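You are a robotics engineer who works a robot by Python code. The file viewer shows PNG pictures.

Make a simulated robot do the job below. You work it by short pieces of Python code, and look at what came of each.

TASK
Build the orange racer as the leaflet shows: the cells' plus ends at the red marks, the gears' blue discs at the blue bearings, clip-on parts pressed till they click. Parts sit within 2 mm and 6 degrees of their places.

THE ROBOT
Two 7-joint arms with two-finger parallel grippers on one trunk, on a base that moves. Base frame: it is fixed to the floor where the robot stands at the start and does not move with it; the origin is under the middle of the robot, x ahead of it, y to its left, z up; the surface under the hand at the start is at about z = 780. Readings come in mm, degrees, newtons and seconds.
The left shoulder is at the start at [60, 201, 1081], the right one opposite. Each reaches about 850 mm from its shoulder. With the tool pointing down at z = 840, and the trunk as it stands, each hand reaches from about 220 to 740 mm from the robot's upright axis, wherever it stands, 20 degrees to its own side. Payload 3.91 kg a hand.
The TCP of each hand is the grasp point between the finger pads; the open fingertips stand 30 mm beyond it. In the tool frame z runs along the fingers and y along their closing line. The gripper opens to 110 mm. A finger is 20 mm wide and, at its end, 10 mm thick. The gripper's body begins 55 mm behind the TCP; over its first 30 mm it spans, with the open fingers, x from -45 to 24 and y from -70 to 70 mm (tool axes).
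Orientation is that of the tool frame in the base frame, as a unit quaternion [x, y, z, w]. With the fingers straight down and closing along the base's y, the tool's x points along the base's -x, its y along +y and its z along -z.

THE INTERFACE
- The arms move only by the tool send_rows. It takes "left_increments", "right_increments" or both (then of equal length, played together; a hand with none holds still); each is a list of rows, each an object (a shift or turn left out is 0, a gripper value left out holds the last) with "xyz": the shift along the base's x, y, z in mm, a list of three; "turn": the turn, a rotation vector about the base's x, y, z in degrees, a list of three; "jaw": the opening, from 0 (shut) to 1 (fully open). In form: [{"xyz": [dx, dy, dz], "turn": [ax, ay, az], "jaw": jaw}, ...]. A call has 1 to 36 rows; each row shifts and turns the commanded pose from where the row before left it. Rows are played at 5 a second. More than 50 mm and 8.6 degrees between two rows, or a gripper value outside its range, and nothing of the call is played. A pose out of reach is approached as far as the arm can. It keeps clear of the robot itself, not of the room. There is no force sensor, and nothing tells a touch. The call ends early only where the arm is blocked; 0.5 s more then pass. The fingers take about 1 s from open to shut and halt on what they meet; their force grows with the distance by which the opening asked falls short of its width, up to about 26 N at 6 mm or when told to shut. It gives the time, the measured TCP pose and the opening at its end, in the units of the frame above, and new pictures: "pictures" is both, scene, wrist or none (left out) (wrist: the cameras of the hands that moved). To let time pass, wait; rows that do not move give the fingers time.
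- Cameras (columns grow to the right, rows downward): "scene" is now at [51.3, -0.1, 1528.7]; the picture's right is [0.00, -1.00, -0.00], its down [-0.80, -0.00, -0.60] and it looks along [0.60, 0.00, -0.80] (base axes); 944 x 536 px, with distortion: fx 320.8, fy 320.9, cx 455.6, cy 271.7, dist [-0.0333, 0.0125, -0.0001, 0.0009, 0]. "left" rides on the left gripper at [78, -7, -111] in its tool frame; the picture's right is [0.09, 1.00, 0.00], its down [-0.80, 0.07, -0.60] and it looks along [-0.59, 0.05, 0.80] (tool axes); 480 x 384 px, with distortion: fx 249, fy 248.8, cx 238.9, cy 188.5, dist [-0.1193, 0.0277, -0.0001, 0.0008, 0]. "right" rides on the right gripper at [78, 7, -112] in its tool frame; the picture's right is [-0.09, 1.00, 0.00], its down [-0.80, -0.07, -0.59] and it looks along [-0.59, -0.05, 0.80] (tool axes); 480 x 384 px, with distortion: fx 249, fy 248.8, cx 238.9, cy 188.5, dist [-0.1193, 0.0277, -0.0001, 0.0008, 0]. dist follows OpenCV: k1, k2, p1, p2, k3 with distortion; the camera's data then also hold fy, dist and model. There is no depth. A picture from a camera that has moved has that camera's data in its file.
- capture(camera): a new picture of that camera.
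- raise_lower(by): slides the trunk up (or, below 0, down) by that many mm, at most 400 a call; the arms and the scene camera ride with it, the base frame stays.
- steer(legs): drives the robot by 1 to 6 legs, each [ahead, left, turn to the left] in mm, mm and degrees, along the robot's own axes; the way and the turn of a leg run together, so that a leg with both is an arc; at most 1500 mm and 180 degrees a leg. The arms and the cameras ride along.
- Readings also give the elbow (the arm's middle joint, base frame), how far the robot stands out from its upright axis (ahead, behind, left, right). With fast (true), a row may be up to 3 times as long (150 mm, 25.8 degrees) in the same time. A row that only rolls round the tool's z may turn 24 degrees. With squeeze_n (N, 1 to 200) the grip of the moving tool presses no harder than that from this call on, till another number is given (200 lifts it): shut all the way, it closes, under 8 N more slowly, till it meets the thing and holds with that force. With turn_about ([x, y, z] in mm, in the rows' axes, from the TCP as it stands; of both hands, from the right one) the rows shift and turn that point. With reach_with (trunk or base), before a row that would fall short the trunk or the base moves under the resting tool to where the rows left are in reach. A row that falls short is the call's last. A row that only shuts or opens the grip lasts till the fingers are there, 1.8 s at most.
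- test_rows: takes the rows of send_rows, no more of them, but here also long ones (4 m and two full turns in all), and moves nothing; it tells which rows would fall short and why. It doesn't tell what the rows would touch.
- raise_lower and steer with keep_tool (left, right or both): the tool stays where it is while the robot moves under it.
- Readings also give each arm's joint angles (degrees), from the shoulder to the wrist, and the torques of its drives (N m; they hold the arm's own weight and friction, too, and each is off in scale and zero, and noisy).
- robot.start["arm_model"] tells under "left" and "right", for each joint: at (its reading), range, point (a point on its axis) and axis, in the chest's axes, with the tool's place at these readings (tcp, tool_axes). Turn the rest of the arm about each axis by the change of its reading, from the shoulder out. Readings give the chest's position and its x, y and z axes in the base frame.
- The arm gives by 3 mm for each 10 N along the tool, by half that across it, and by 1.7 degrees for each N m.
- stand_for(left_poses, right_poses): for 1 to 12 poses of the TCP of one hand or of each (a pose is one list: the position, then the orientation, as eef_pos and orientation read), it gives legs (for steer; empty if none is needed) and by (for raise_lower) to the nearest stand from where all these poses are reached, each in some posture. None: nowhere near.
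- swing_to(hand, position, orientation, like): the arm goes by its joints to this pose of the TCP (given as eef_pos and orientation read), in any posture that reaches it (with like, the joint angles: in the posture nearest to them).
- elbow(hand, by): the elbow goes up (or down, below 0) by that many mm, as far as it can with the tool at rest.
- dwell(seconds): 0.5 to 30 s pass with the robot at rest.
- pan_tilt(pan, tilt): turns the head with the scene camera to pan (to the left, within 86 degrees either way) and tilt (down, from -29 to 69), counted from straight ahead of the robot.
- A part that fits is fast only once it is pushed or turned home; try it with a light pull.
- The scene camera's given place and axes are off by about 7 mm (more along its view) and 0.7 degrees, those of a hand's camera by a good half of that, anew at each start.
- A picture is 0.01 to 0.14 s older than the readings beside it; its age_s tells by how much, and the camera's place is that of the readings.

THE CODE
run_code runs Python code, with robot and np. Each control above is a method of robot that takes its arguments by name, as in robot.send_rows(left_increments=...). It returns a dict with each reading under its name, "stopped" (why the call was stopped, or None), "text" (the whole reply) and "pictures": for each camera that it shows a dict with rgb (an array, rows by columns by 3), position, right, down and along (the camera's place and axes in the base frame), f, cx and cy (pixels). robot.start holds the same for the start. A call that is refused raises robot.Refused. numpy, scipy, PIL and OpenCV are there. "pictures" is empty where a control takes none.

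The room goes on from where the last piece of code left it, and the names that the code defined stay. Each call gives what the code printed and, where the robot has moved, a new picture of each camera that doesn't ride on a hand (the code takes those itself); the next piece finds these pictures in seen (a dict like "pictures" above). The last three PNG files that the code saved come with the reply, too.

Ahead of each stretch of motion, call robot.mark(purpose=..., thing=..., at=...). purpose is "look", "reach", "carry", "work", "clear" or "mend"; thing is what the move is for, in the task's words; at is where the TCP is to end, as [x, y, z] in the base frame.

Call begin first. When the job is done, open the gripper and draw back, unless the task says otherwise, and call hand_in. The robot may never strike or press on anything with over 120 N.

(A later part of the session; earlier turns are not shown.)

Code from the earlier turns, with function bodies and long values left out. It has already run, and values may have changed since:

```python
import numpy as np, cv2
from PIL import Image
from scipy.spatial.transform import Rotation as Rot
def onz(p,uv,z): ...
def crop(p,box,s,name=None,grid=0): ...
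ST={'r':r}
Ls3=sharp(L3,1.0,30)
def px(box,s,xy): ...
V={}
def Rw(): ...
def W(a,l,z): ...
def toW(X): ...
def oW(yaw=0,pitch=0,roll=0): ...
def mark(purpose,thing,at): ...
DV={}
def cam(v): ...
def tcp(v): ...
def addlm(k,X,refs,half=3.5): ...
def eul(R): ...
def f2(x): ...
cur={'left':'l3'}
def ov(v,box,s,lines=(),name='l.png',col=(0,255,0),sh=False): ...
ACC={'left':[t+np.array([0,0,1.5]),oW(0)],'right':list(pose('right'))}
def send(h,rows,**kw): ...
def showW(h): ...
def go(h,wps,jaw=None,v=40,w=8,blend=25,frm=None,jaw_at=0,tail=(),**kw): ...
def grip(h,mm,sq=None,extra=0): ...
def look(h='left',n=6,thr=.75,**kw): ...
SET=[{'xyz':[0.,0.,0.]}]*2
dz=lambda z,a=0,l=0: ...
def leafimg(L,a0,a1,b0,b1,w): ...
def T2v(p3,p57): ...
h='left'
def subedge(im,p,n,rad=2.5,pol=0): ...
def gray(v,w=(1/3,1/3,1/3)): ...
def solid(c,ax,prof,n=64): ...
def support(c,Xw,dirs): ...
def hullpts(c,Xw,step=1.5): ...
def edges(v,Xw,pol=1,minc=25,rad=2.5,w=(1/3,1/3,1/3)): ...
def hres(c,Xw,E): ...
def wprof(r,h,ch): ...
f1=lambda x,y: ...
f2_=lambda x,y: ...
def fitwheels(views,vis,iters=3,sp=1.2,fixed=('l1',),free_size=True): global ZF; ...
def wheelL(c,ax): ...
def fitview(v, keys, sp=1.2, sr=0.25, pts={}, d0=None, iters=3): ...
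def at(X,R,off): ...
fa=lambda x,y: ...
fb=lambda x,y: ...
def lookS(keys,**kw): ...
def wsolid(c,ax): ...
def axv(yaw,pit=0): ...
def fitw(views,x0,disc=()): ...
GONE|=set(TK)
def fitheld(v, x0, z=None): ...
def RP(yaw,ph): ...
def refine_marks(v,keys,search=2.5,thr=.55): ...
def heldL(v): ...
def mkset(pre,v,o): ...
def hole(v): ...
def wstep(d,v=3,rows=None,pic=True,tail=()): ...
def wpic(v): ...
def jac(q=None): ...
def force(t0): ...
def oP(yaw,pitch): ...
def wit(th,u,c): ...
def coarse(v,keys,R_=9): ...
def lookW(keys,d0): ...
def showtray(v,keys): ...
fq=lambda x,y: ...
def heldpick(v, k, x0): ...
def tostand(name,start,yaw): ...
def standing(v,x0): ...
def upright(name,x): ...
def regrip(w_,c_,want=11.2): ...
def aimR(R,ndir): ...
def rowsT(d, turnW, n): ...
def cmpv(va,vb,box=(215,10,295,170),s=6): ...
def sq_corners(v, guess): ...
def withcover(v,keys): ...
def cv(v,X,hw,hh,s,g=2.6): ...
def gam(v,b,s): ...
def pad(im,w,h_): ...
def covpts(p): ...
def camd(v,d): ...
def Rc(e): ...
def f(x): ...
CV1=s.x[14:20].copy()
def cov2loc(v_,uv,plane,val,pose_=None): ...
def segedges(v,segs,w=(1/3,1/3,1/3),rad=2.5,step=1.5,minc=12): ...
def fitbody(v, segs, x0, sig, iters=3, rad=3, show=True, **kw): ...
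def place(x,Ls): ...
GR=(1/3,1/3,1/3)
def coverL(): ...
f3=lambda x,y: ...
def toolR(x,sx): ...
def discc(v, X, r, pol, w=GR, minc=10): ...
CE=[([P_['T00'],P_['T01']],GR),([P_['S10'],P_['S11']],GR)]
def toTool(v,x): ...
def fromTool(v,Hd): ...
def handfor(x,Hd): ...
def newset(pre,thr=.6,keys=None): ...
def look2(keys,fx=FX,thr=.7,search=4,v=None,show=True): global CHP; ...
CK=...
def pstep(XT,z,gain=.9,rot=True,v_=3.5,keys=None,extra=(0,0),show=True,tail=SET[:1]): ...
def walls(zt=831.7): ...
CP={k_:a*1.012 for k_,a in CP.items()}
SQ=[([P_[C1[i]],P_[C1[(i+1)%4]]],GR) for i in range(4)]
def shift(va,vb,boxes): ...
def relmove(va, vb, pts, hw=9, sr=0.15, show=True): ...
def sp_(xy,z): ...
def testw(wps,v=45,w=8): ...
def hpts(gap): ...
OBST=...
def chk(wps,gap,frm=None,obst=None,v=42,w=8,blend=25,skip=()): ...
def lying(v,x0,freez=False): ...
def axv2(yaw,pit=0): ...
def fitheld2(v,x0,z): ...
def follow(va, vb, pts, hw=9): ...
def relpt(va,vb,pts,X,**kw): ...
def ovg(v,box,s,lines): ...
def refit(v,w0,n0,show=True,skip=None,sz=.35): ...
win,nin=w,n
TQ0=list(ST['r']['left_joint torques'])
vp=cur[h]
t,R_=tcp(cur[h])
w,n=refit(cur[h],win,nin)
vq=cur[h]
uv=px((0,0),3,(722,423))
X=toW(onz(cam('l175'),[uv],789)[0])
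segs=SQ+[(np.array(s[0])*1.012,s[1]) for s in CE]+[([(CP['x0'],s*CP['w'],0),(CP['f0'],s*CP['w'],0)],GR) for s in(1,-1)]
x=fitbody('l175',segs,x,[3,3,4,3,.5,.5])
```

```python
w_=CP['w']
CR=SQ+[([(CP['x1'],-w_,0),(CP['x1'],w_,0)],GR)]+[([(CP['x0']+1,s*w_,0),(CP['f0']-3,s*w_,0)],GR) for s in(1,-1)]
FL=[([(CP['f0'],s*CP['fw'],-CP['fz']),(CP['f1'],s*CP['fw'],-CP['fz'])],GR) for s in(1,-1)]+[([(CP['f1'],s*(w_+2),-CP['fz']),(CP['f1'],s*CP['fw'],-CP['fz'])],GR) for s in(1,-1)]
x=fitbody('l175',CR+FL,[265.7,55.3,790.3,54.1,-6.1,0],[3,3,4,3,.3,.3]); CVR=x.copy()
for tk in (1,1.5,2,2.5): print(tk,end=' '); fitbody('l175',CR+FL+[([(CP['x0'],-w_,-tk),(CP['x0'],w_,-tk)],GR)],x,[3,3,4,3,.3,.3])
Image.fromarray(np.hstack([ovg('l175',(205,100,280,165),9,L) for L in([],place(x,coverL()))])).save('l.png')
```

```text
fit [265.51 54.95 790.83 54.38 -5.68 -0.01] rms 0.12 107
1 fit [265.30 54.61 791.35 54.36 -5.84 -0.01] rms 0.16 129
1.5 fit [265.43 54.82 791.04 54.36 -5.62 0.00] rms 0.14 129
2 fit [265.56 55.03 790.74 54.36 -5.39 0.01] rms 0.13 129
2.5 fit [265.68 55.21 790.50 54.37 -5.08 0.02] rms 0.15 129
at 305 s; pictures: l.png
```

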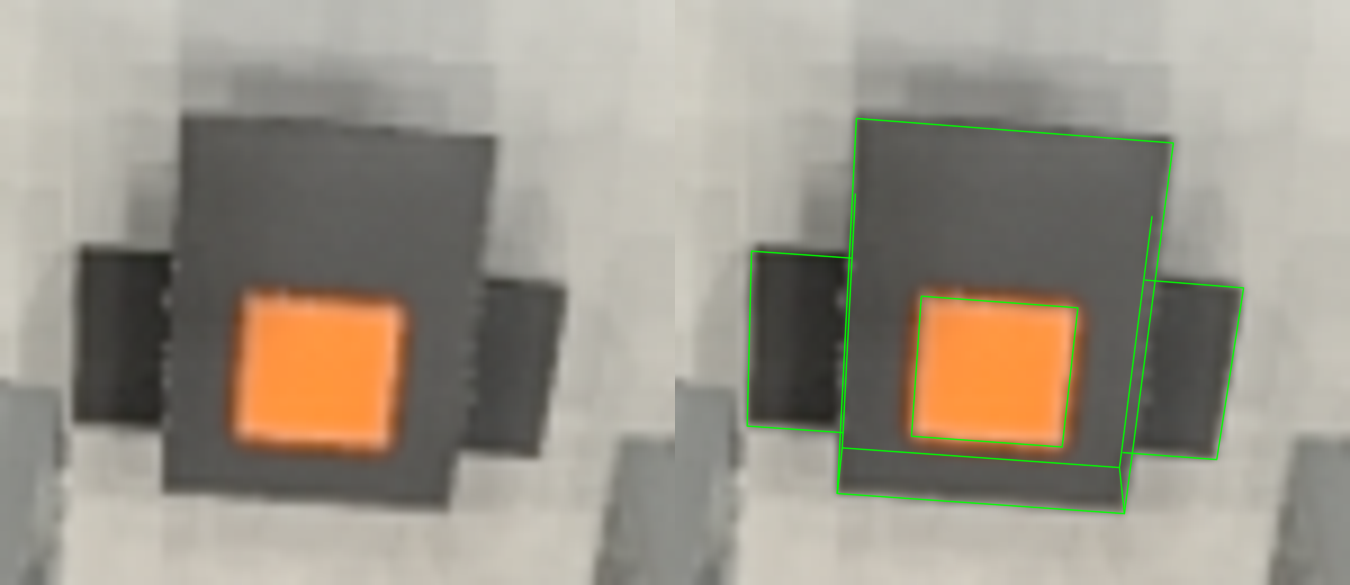

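```python
CRR=CR+[([(CP['x0'],-w_,-1.8),(CP['x0'],w_,-1.8)],GR)]
CVR=np.array([265.5,55.0,790.8,54.4,-5.9,0]); Rcv=toolR(CVR,-1); HT=np.array([-18.3,0,28.0]); G=at(CVR[:3],Rcv,HT); hov=G-Rcv.apply([0,0,13])-Rw().apply([1.2,.7,.3])
p0,R0=ACC[h]; p0=p0+Rw().apply([0,-1.5,0])
wps=[(p0+Rw().apply([1,14,1]),R0),(p0+Rw().apply([8,17,48]),R0),(W(140,55,895),oW(70,0,10)),(hov+[0,0,42],Rcv),(hov,Rcv)]
OBST.update(rimN=(155,171,-60,238,778,818),rimF=(365,387,-60,238,778,818),rimR=(155,387,-61,-43,778,818),rimL=(155,387,221,240,778,818),wheelsF=(-55,-29,-38,38,814,840))
ob2={k:b for k,b in OBST.items() if k not in('mid','bumpF','wheelsF')}; ob2.update(car=(-58,58,-25,25,778,841)); print(chk(wps,31,frm=(p0,R0),obst=ob2,blend=12))
mark('clear','left front wheel',wps[1][0])
send(h,[dz(0,0,-1.5),{'jaw':31/110.}]); showW(h)
mark('reach','rear gear cover',G)
go(h,wps,v=40,w=7.5,blend=12,tail=SET)
v=look(h,quiet=True,only=()); x=fitbody(v,SQ,CVR,[3,3,1,1,.3,.3],rad=5); x=fitbody(v,CRR+FL,x,[3,3,3,2,.3,.3]); print(f2(toTool(v,x)[0]),V[v]['err'])
ov(v,(160,80,320,220),8,place(x,coverL()),'l.png');
```

```text
{'bumpR': (16.5, 'f'), 'wheelsR': (21.2, 'f'), 'table': (19.1, 'f'), 'car': (9.9, 'f2')}
left W [-28.8  42.7 853.9] ypr [91.4 29.6  2.3] err [1.9 2.2 1.5] gap 31.1 q [-63.3, 82.9, -66.4, 109.0, 54.8, 77.3, 64.3] tq [-3.45, -10.38, -3.17, -0.57, -0.17, 0.37, 0.0] t 306.3
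left W [252.2  38.6 833. ] ypr [54.5  0.3  6.1] err [1.  2.5 3.6] gap 31.1 q [-42.6, 87.5, -68.1, 67.3, 53.5, 60.1, 42.9] tq [-5.76, -13.73, -3.45, -3.25, -0.01, -0.34, 0.0] t 309.0
fit [264.58 55.20 790.41 54.45 -5.97 -0.02] rms 0.11 39
fit [265.46 56.58 788.30 54.34 -5.89 -0.17] rms 0.38 113
[-17.44 -0.56 46.82] [1.  2.5 3.6 0.4 0.1 0.1]
at 309 s; pictures: scene, l.png
```

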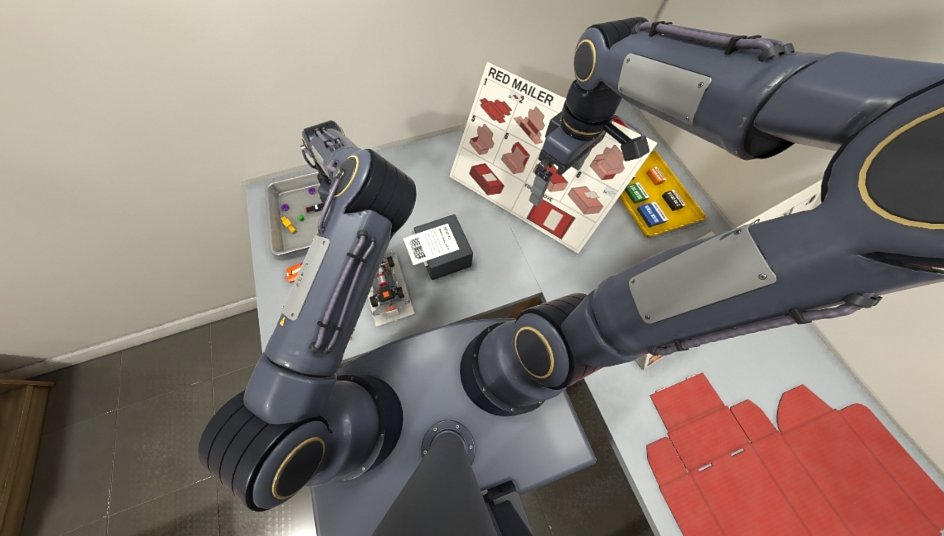

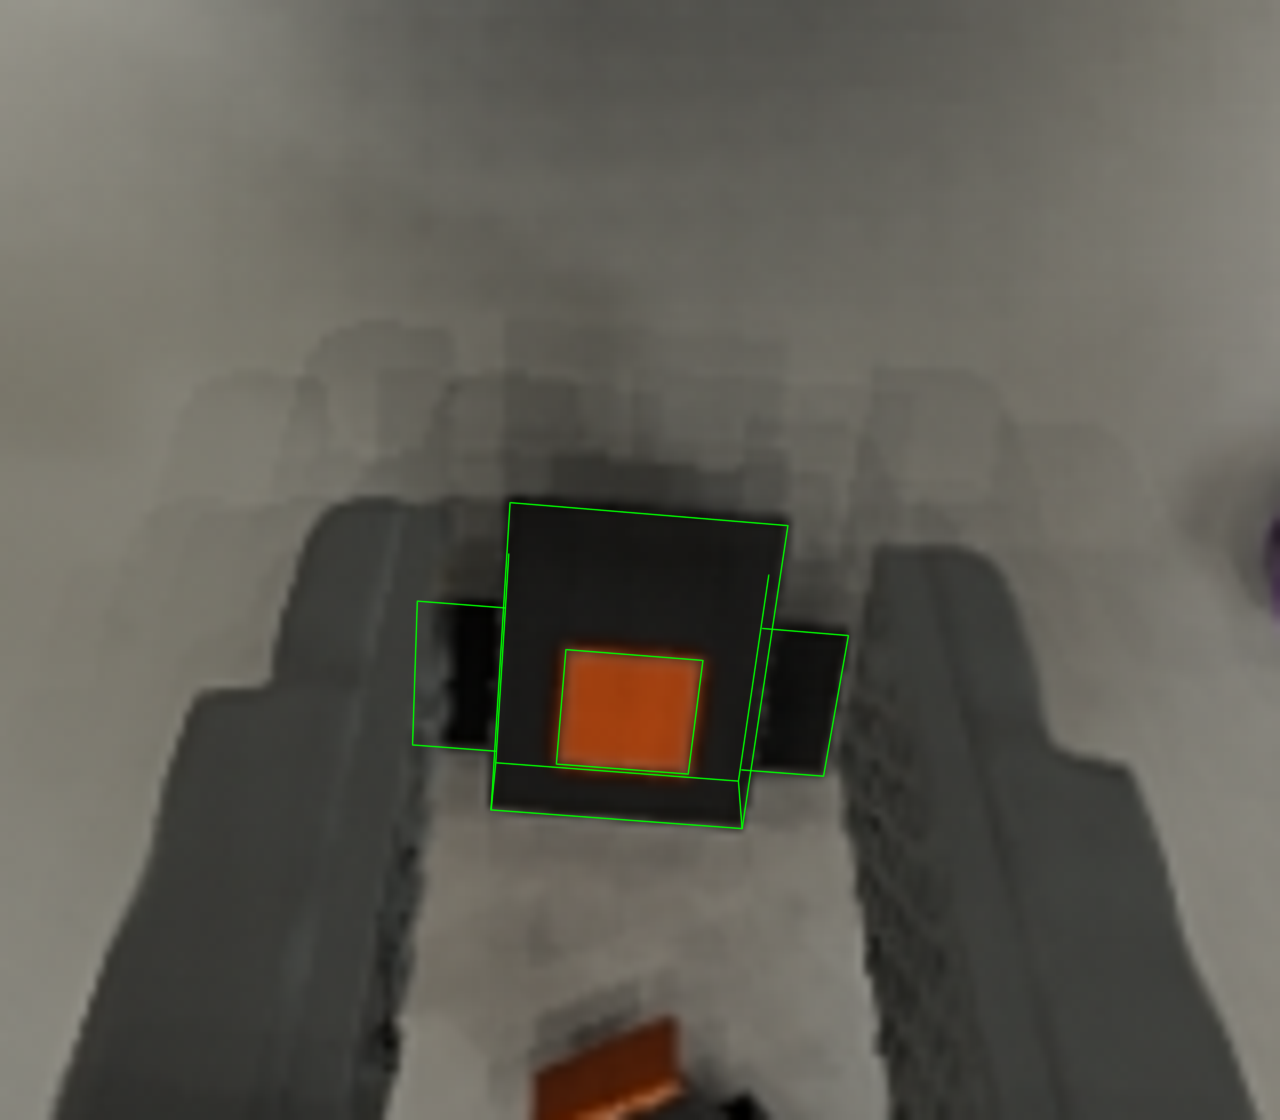

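```python
x=fitbody(v,CRR,[264.6,55.2,790.4,54.4,-5.9,0],[3,3,1.5,2,.3,.3]); w,Rr=toTool(v,x); print(f2(w))
t,R_=tcp(v); d=R_.apply(w-HT); va=v
send(h,[{'xyz':[float(a) for a in d*k_]} for k_ in(.4,.4,.2)]+SET[:1])
v=look(h,quiet=True,only=()); x=fitbody(v,SQ,x,[3,3,1,1,.3,.3],rad=4); x=fitbody(v,CRR,x,[3,3,1.5,2,.3,.3]); w,Rr=toTool(v,x); print(f2(w),V[v]['err'])
ov(v,(160,80,320,220),8,place(x,coverL()),'l.png');
```

```text
fit [265.06 55.96 789.29 54.60 -5.34 0.01] rms 0.15 92
[-16.82 -0.59 45.77]
fit [266.23 55.57 790.23 54.20 -5.83 0.03] rms 0.16 41
fit [266.62 56.16 789.47 54.64 -5.31 0.12] rms 0.19 101
[-17.88 -0.56 25.38] [2.5 3.6 1.2 0.4 0.1 0.1]
at 310 s; pictures: scene, l.png
```

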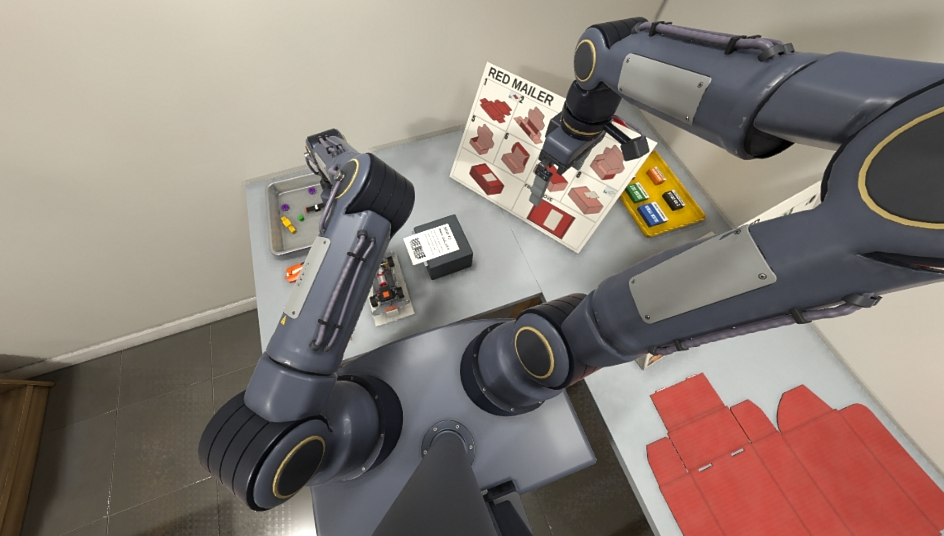

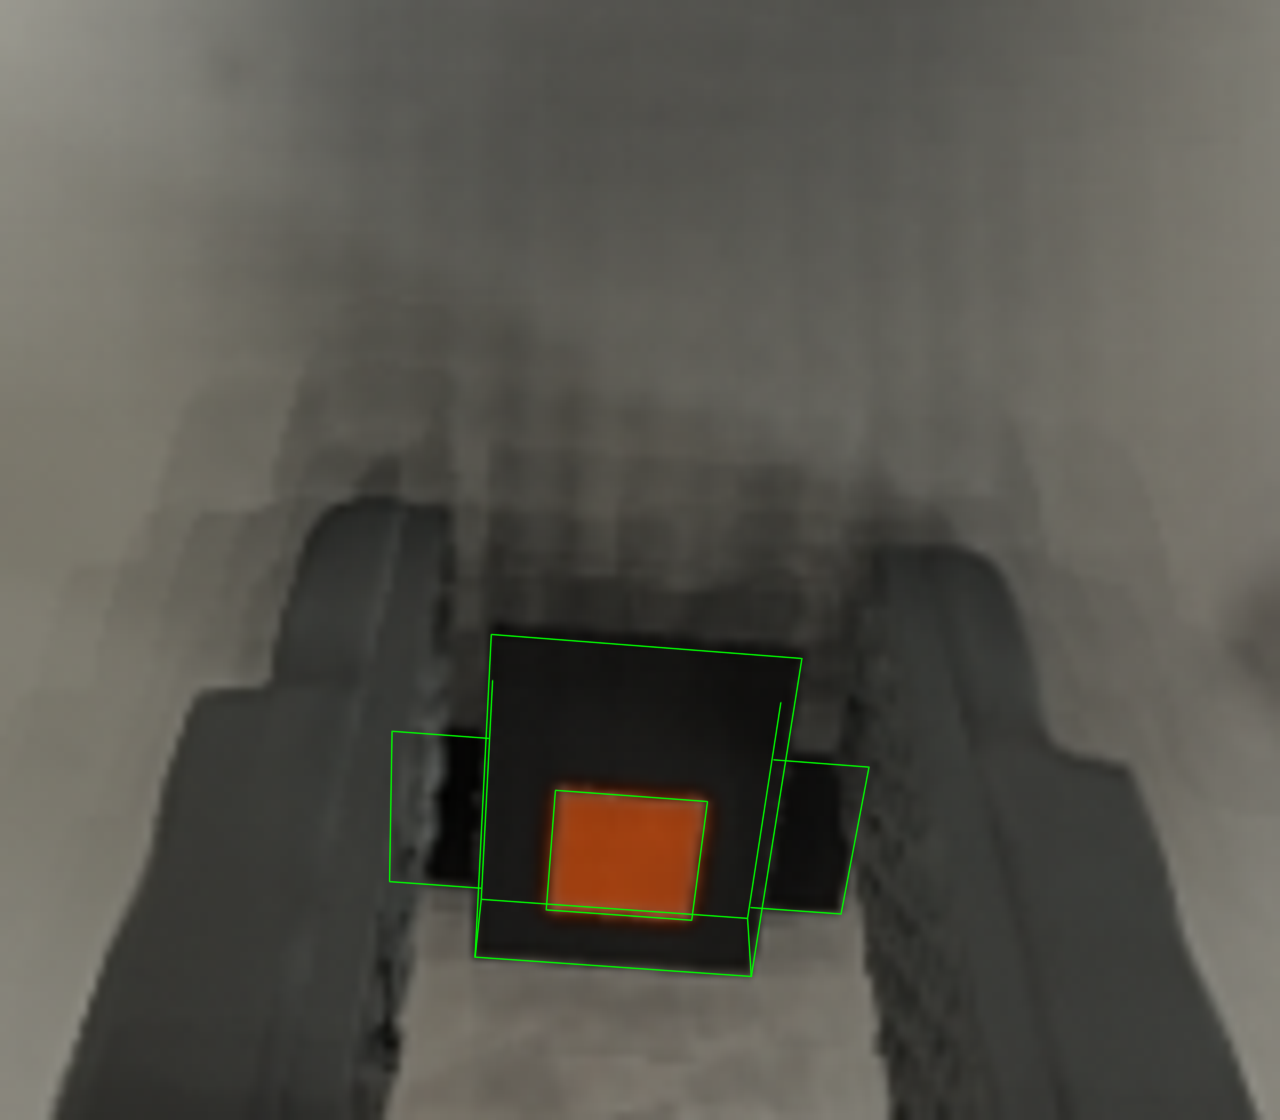

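```python
HT=np.array([-18.8,0,27.8]); t,R_=tcp(v); d=R_.apply(w-HT); print(f2(Rw().inv().apply(d)))
send(h,[{'xyz':[float(a) for a in d]}]+SET[:1])
v=look(h,quiet=True,only=()); x=fitbody(v,SQ,x,[3,3,1,1,.3,.3],rad=4); x=fitbody(v,CRR,x,[3,3,1.5,2,.3,.3]); w,Rr=toTool(v,x); print(f2(w),V[v]['err'])
def marg(w): return np.hypot(42-(39.9+w[0]+10.7),840-(31.5-w[2])-827)-13
print('margin',marg(w))
if marg(w)>0.3 and w[2]<29 and w[0]>-20:
    grip(h,0); v=look(h,quiet=True,only=()); x=fitbody(v,SQ,x,[3,3,1,1,.3,.3],rad=4); x=fitbody(v,SQ+CRR[4:5]+CRR[-1:],x,[3,3,1,2,1,.3]); HD=toTool(v,x); print(f2(HD[0]),f2(HD[1].as_euler('ZYX',degrees=True)),marg(HD[0]))
ov(v,(160,80,320,220),8,place(x,coverL()),'l.png');
```

```text
[-0.21 -1.29 2.31]
fit [265.24 54.88 790.38 54.43 -5.66 0.10] rms 0.17 40
fit [265.44 55.18 790.00 54.49 -5.27 0.10] rms 0.18 98
[-18.62 -0.01 27.77] [ 1.3  2.8  1.7  0.4 -0.   0. ]
margin 0.6481898724165234
left W [253.3  38.1 815.8] ypr [54.4  0.2  6.1] err [1.6 3.2 1.9] gap 23.0 q [-41.6, 89.0, -67.0, 66.5, 53.8, 58.5, 43.2] tq [-5.58, -13.54, -3.26, -3.49, -0.08, -0.21, 0.03] t 311.4
fit [265.18 54.78 790.48 54.19 -5.64 0.10] rms 0.15 40
fit [265.78 55.75 789.22 54.42 -5.44 0.06] rms 0.17 86
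[-18.72 0.00 28.73] [179.97 -0.65 179.83] 1.3896200669721583
at 311 s; pictures: scene, l.png
```

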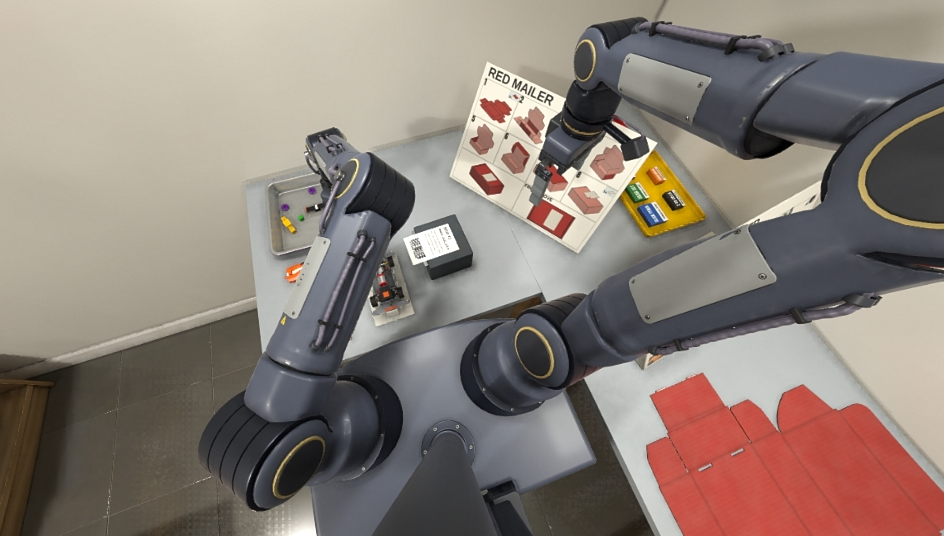

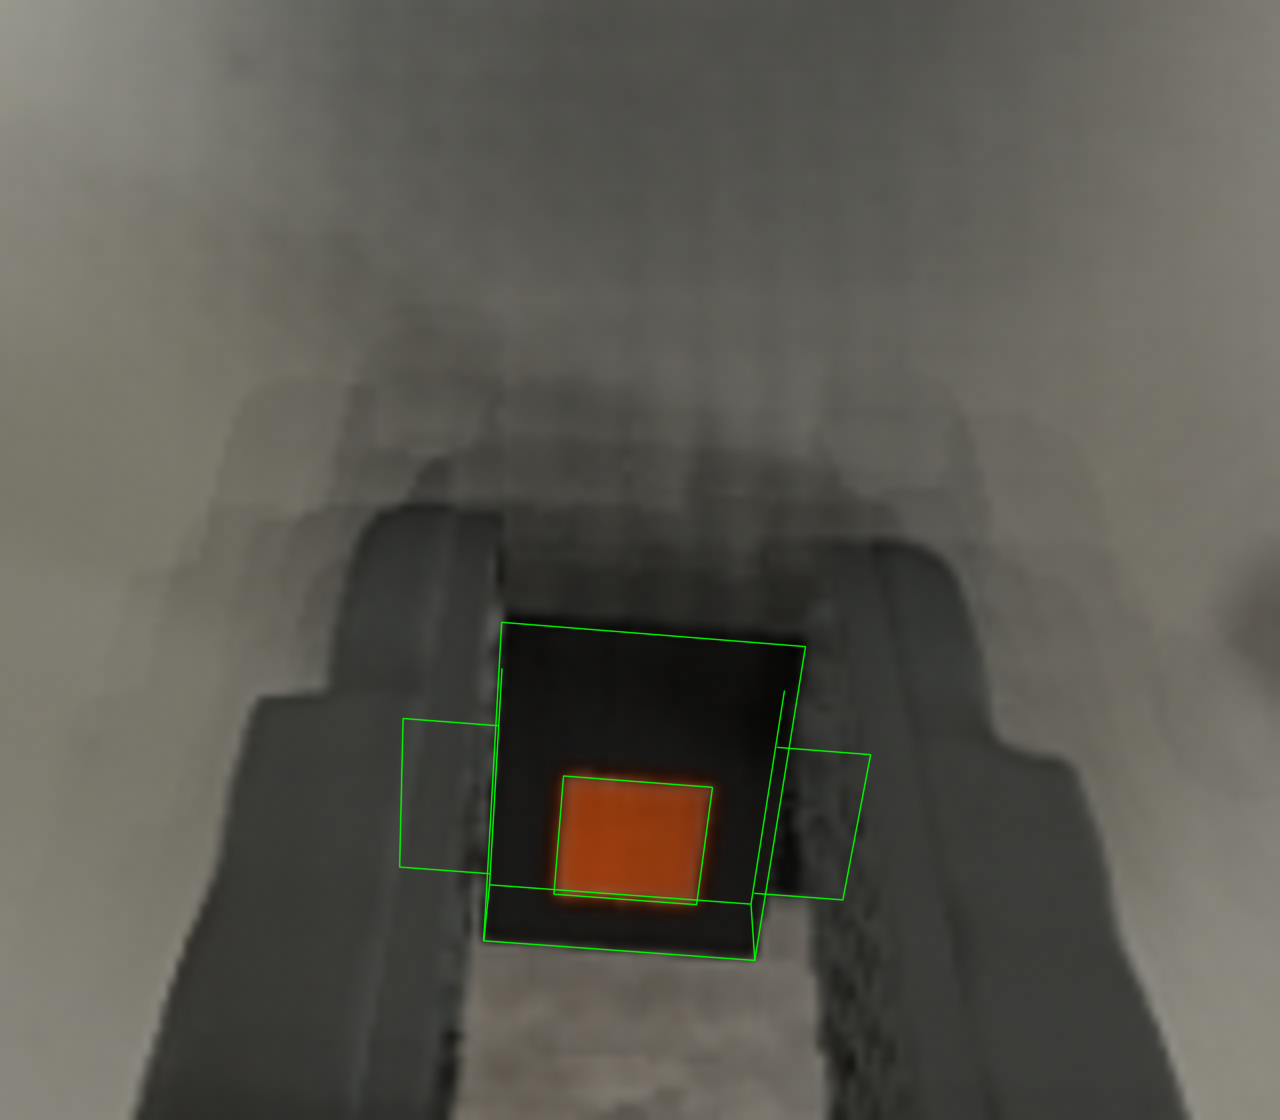

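```python
HD=(np.array([-18.4,0,28.2]),Rot.from_euler('ZYX',[180,-.3,180],degrees=True)); XT=np.array([39.9,0,839.9,0,0,0])
pT,RT_=handfor(XT,HD); print(toW(pT),eul(RT_)); p0,R0=ACC[h]; e_=Rw().apply([1.5,2,1.5])
wps=[(p0+[0,0,55],R0),(W(130,22,905),oW(25,3)),(pT-e_+[0,0,30],RT_),(pT-e_+[0,0,12],RT_)]
print(chk(wps,23,v=36,blend=20))
mark('carry','rear gear cover',pT)
go(h,wps,v=36,w=7.5,blend=20,tail=SET); CHP=np.zeros(3)
v=look2(CK,search=5); y=fromTool(v,HD); print(f2(y))
x=fitbody(v,SQ+CRR[4:5]+CRR[-1:],y,[3,3,1,2,1,.3]); print(f2(toTool(v,x)[0]))
ov(v,(130,0,350,235),6,place(y,coverL())+[(L,(255,0,0)) for L in place(XT,coverL())],'l.png');
```

```text
[ 21.4  -0.  868. ] [-0.   0.   0.3]
{'table': (9.5, 'f'), 'bumpR': (23.2, 'f'), 'mid': (6.0, 'f'), 'wheelsR': (7.1, 'f')}
left W [ 22.7  -1.4 881.5] ypr [-0.1  0.2  0.8] err [2.9 0.6 3. ] gap 23.1 q [-69.9, 63.1, -55.4, 116.4, 49.9, 40.2, -13.4] tq [-3.2, -9.1, -2.43, -3.59, -0.03, -0.08, 0.05] t 314.1
l212 n 5 1 bad [] d [-0.34 0.55 -0.70 0.04 -0.05 0.00] chassis [0.16 0.17 0.47] err [2.36 1.03 2.29] sdz 0.46
[40.84 -1.35 852.86 -0.52 -0.51 0.30]
fit [41.29 -1.34 852.15 -0.39 -0.41 0.29] rms 0.36 78
[-18.84 0.01 28.91]
at 314 s; pictures: scene, l.png
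```

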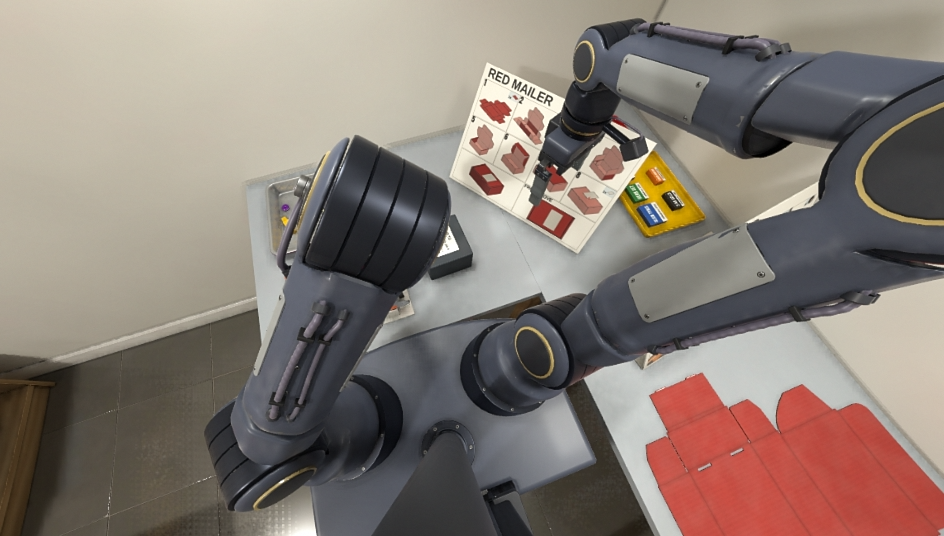

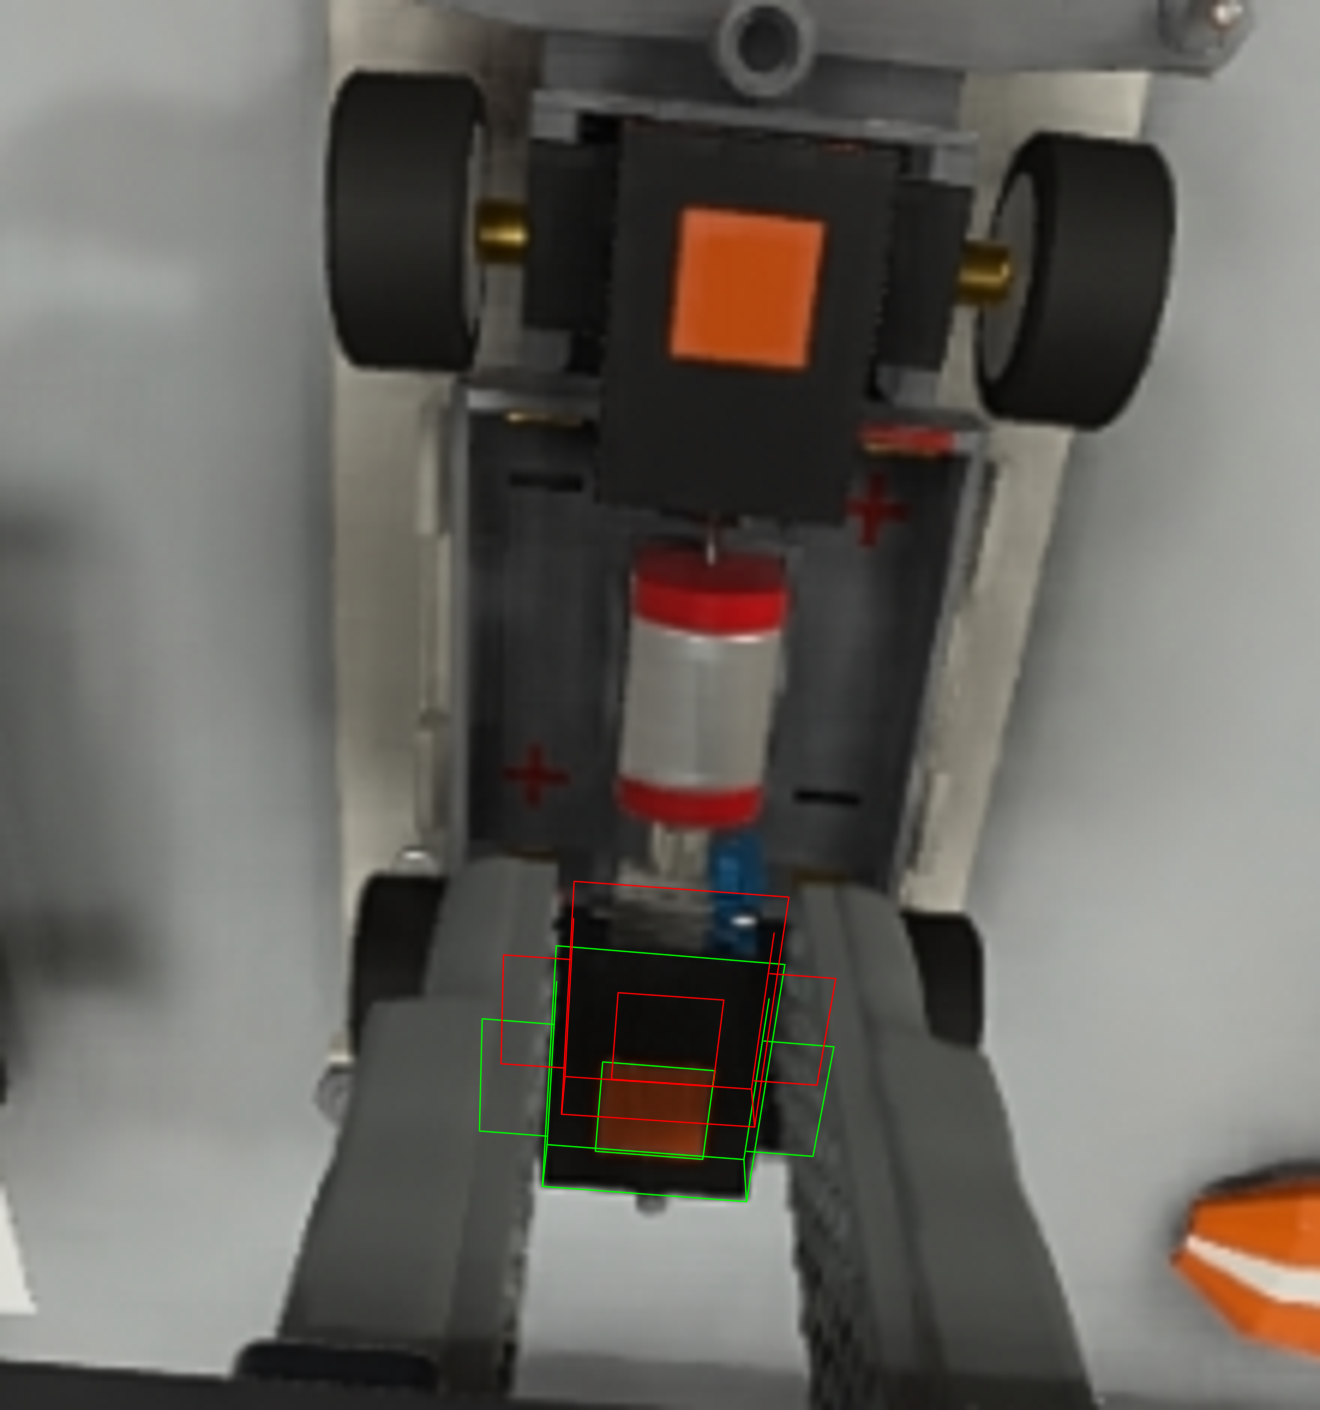

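```python
print(list(V[v]['obs']))
fitbody(v,SQ,[-39.9,0,840,180,0,0],[2,2,2,2,.1,.1]); fitbody('l190',SQ,[-39.9,0,840,180,0,0],[2,2,.3,2,.1,.1]); fitbody('l205',SQ,[-39.9,0,840,180,0,0],[2,2,.3,2,.1,.1]); fitbody('l176',SQ,[-39.9,0,840,180,0,0],[2,2,.3,2,.1,.1])
CK2=mkset('G_',v,{k:V[v]['obs'][k] for k in V[v]['obs'] if k in CK})
def addpx(name,v,uv,z,half=3.5):
    addlm(name,onz(cam(v),[uv],z)[0],[v],half); GONE.add(name); return name
for i,(xy,z) in enumerate([((685,210),840),((824,223),840),((805,367),840),((672,355),840),((763,42),830),((503,232),829),((986,270),829),((708,632),840)]): CK2.append(addpx('G_%d'%i,v,px((130,0),6,xy),z))
v=look2(CK2,v=v); print(f2(fromTool(v,HD)))
```

```text
['plusL', 'plusR', 'minL', 'minR', 'redL', 'brR']
fit [-39.68 0.27 839.39 179.31 -0.00 0.00] rms 0.06 58
fit [-40.46 -0.24 839.25 179.45 0.02 -0.00] rms 0.08 60
fit [-39.94 0.09 840.33 179.51 -0.02 0.00] rms 0.11 57
fit [-39.45 -0.15 840.45 179.56 0.00 -0.03] rms 0.11 48
l212 n 13 1 bad [] d [-0.33 0.52 -0.69 0.06 -0.04 -0.00] chassis [0.16 0.15 0.45] err [2.37 1.00 2.31] sdz 0.25
[40.84 -1.33 852.87 -0.51 -0.49 0.31]
at 314 s; pictures: none, as the robot has not moved
```

```python
y=pstep(XT,845.5,keys=CK2)
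```

```text
l213 n 13 1 bad [] d [-1.35 -0.08 -0.37 -0.05 0.01 0.10] chassis [0.01 0.22 0.38] err [2.28 1.17 0.13] sdz 0.24
cmd [-0.85 1.20 -7.37] got [-0.87 1.39 -9.60] now [39.97 0.06 843.27 0.26 0.18 -0.03] gap 23.1 tq [-3.04, -8.81, -2.23, -2.75, 0.03, -0.15, 0.03]
at 315 s; pictures: scene
```

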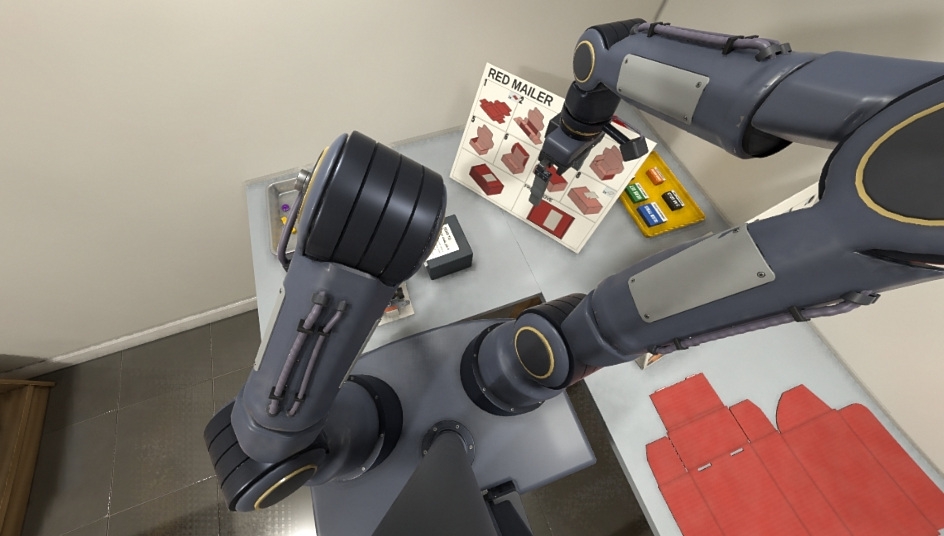

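```python
TQ0=list(ST['r']['left_joint torques'])
y=pstep(XT,839.6,keys=CK2,rot=False,v_=2); print(f2(force(TQ0))); v=cur[h]
shift('l213',v,dict(sq=(224,172,256,198),near=(222,148,262,162)))
ov(v,(180,90,300,215),10,[(L,(255,0,0)) for L in place(XT,coverL())],'l.png');
```

```text
l214 n 13 1 bad [] d [-1.37 -0.48 -0.53 -0.21 0.10 0.12] chassis [-0.13 0.67 0.62] err [2.03 2.07 1.25] sdz 0.25
cmd [-0.07 -0.05 -3.67] got [-0.08 0.22 -2.50] now [39.89 0.28 840.77 0.03 0.01 -0.06] gap 23.1 tq [-2.82, -8.73, -1.59, -0.32, -0.18, 0.36, -0.01]
[-3.24 1.48 0.12]
{'sq': ('[0.02 0.03]', 0.998), 'near': ('[-0.12 0.32]', 0.896)}
at 316 s; pictures: scene, l.png
```

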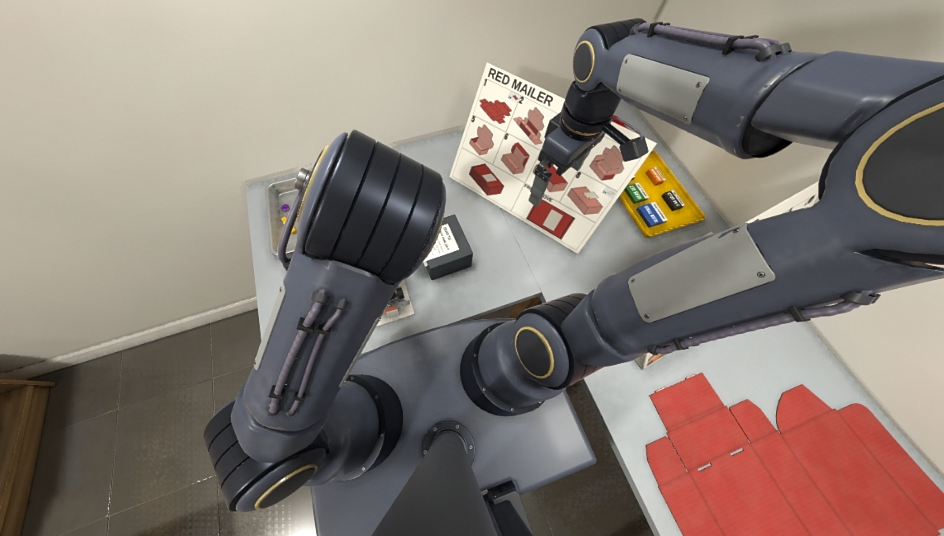

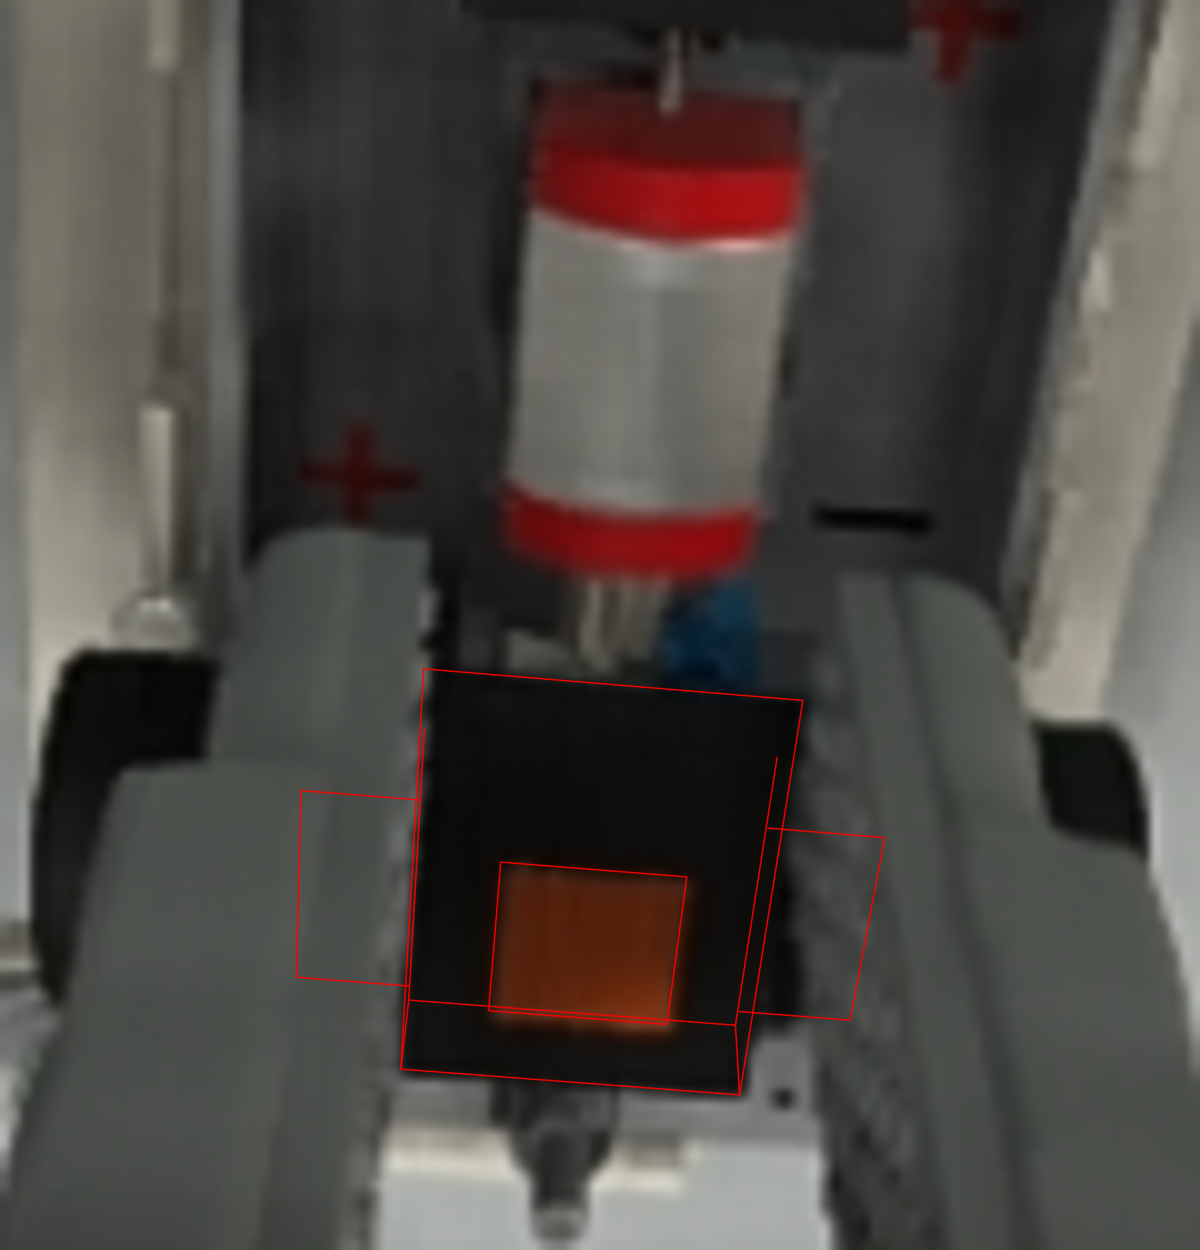

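```python
mark('work','rear gear cover: press till it clicks',ACC[h][0]+[0,0,-4.5])
send(h,[dz(-2.3,0,-.4),dz(-2.0,0,-.3)]+SET[:1]); v=look2(CK2); y=fromTool(v,HD); print(f2(y),f2(force(TQ0)),V[v]['gap']); vp=v
shift('l213',v,dict(sq=(224,172,256,198),near=(222,148,262,162),far=(220,192,256,204)))
cmpv('l214',v,(190,120,290,220),7)
```

```text
l215 n 13 1 bad [] d [-1.32 -0.68 -0.66 -0.17 -0.01 0.10] chassis [-0.09 0.51 0.62] err [2.34 2.34 5.01] sdz 0.23
[40.19 0.12 840.25 0.11 -0.06 0.13] [-2.70 0.34 -6.58] 23.1
{'sq': ('[0.00 0.01]', 0.998), 'near': ('[0.05 0.25]', 0.914), 'far': ('[-0.16 0.05]', 0.96)}
at 316 s; pictures: scene, l.png
```

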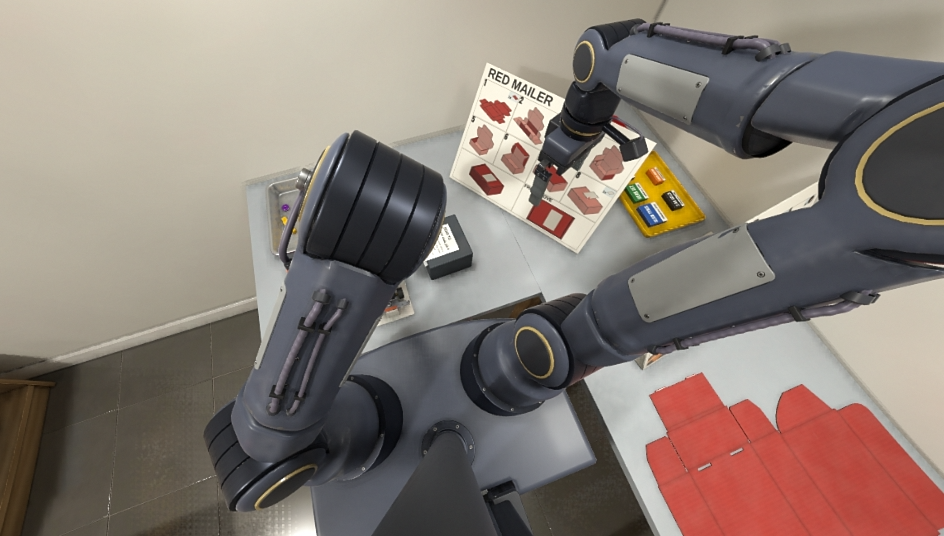

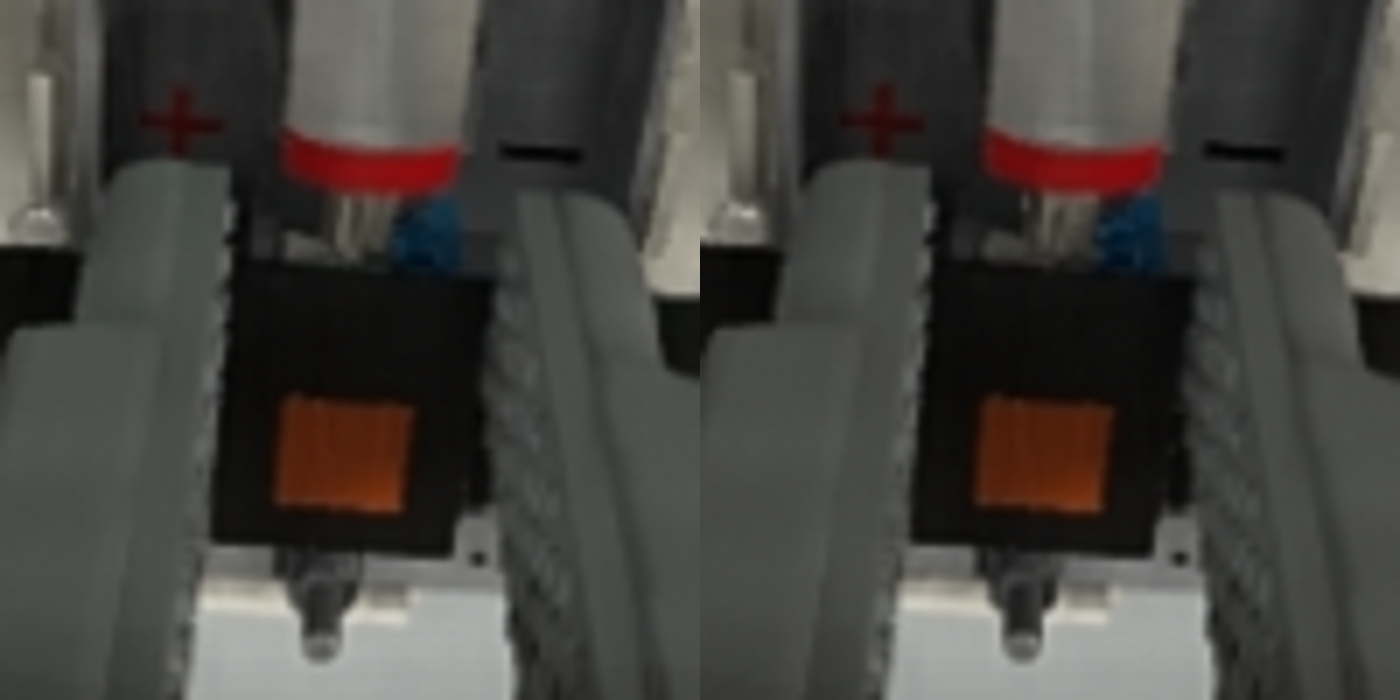

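```python
send(h,[dz(-2.0)]+SET[:1]); v=look2(CK2); y=fromTool(v,HD); print(f2(y),f2(force(TQ0))); vp=v
shift('l213',v,dict(sq=(224,172,256,198)))
mark('work','rear gear cover: light pull check',ACC[h][0]+[0,0,8])
send(h,[dz(3.6),dz(2.8),dz(1.8)]+SET[:1]); v=look2(CK2); y=fromTool(v,HD); print(f2(y),f2(force(TQ0)))
ov(v,(0,0,480,250),3,[],'l.png');
```

```text
l216 n 13 1 bad [] d [-1.37 -0.61 -0.69 -0.10 0.00 0.11] chassis [-0.12 0.56 0.59] err [2.27 2.39 6.99] sdz 0.23
[40.19 0.13 840.26 0.16 -0.16 0.09] [0.72 -0.75 -14.74]
{'sq': ('[0.02 0.05]', 0.996)}
l217 n 13 1 bad [] d [0.41 -0.83 -1.15 0.08 0.14 -0.02] chassis [-0.22 0.48 0.27] err [2.35 2.08 -0.97] sdz 0.24
[40.24 0.01 840.41 0.12 0.12 0.09] [-3.60 0.55 3.00]
at 318 s; pictures: scene, l.png
```

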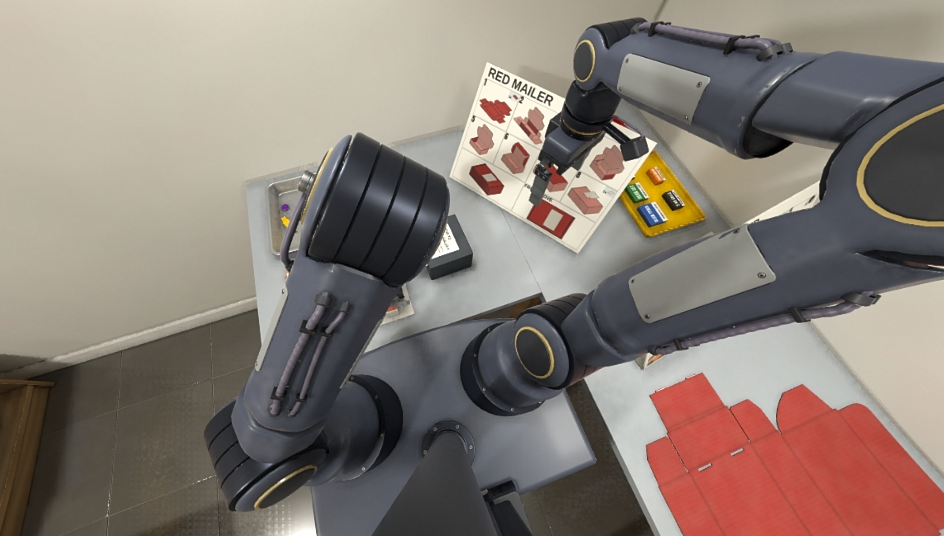

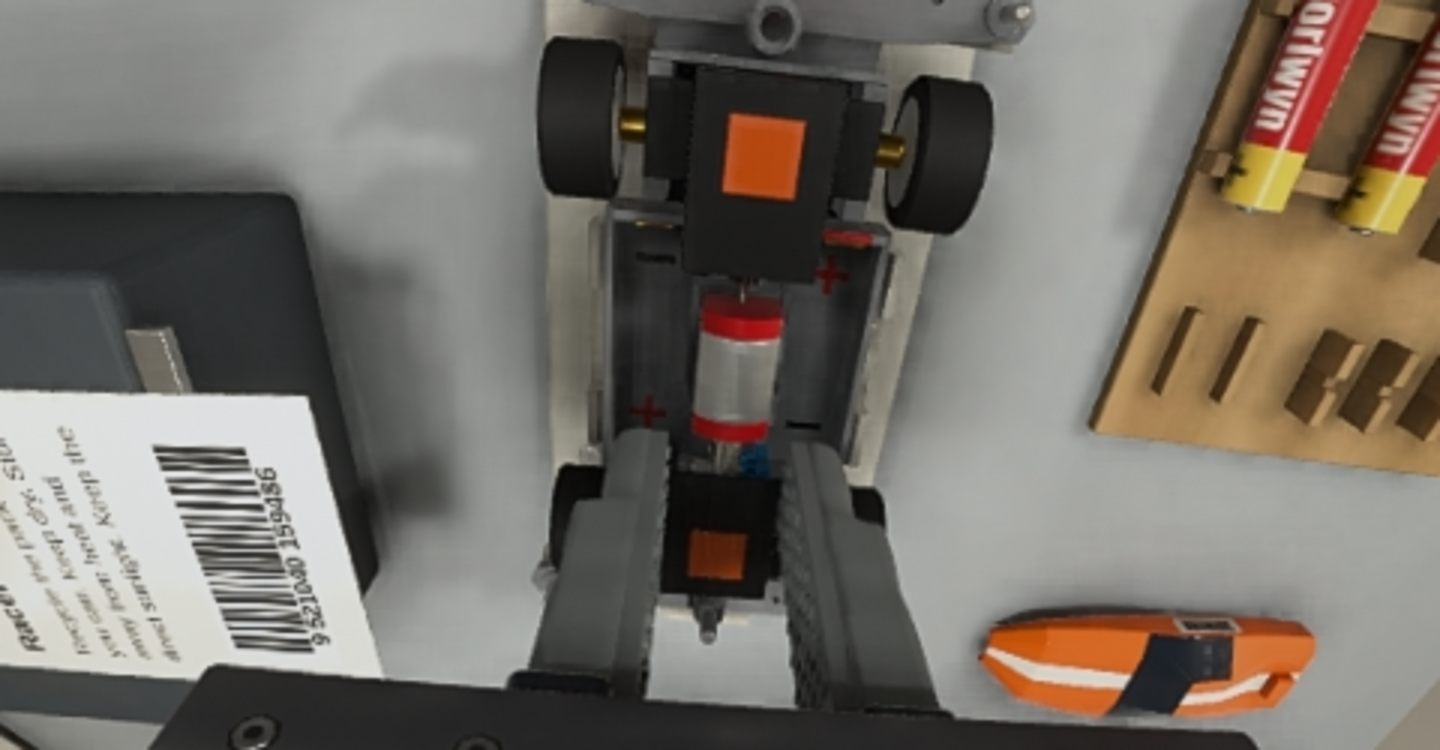

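```python
stat=[(365,143,782),(395,104,788),(386,130,788),(418,103,788),(405,133,788),(444,112,795),(410,62,795),(450,70,795),(330,218,786),(437,213,790),(400,208,795),(102,133,852),(55,152,852),(80,212,852),(45,112,850),(96,66,790)]
chas=[(244,39,840),(268,41,840),(265,66,840),(241,64,840),(277,92,820),(218,86,820),(216,137,820),(268,142,820),(247,110,840),(244,142,840),(211,41,829),(296,50,829)]
relmove('l216','l217',stat,hw=8); relmove('l216','l217',chas,hw=6);
```

```text
n 15 move [-0.05 -0.59 1.30] rot [-0.10 0.13 -0.17] sd [0.05 0.14 0.08] rms px 0.05
n 12 move [0.31 -0.07 0.15] rot [0.18 0.43 0.03] sd [0.07 0.09 0.13] rms px 0.05
at 318 s; pictures: none, as the robot has not moved
```

```python
Image.fromarray(leafimg(Ls3,0,1,0,1,1300)).save('l.png')
```

```text
at 318 s; pictures: l.png
```

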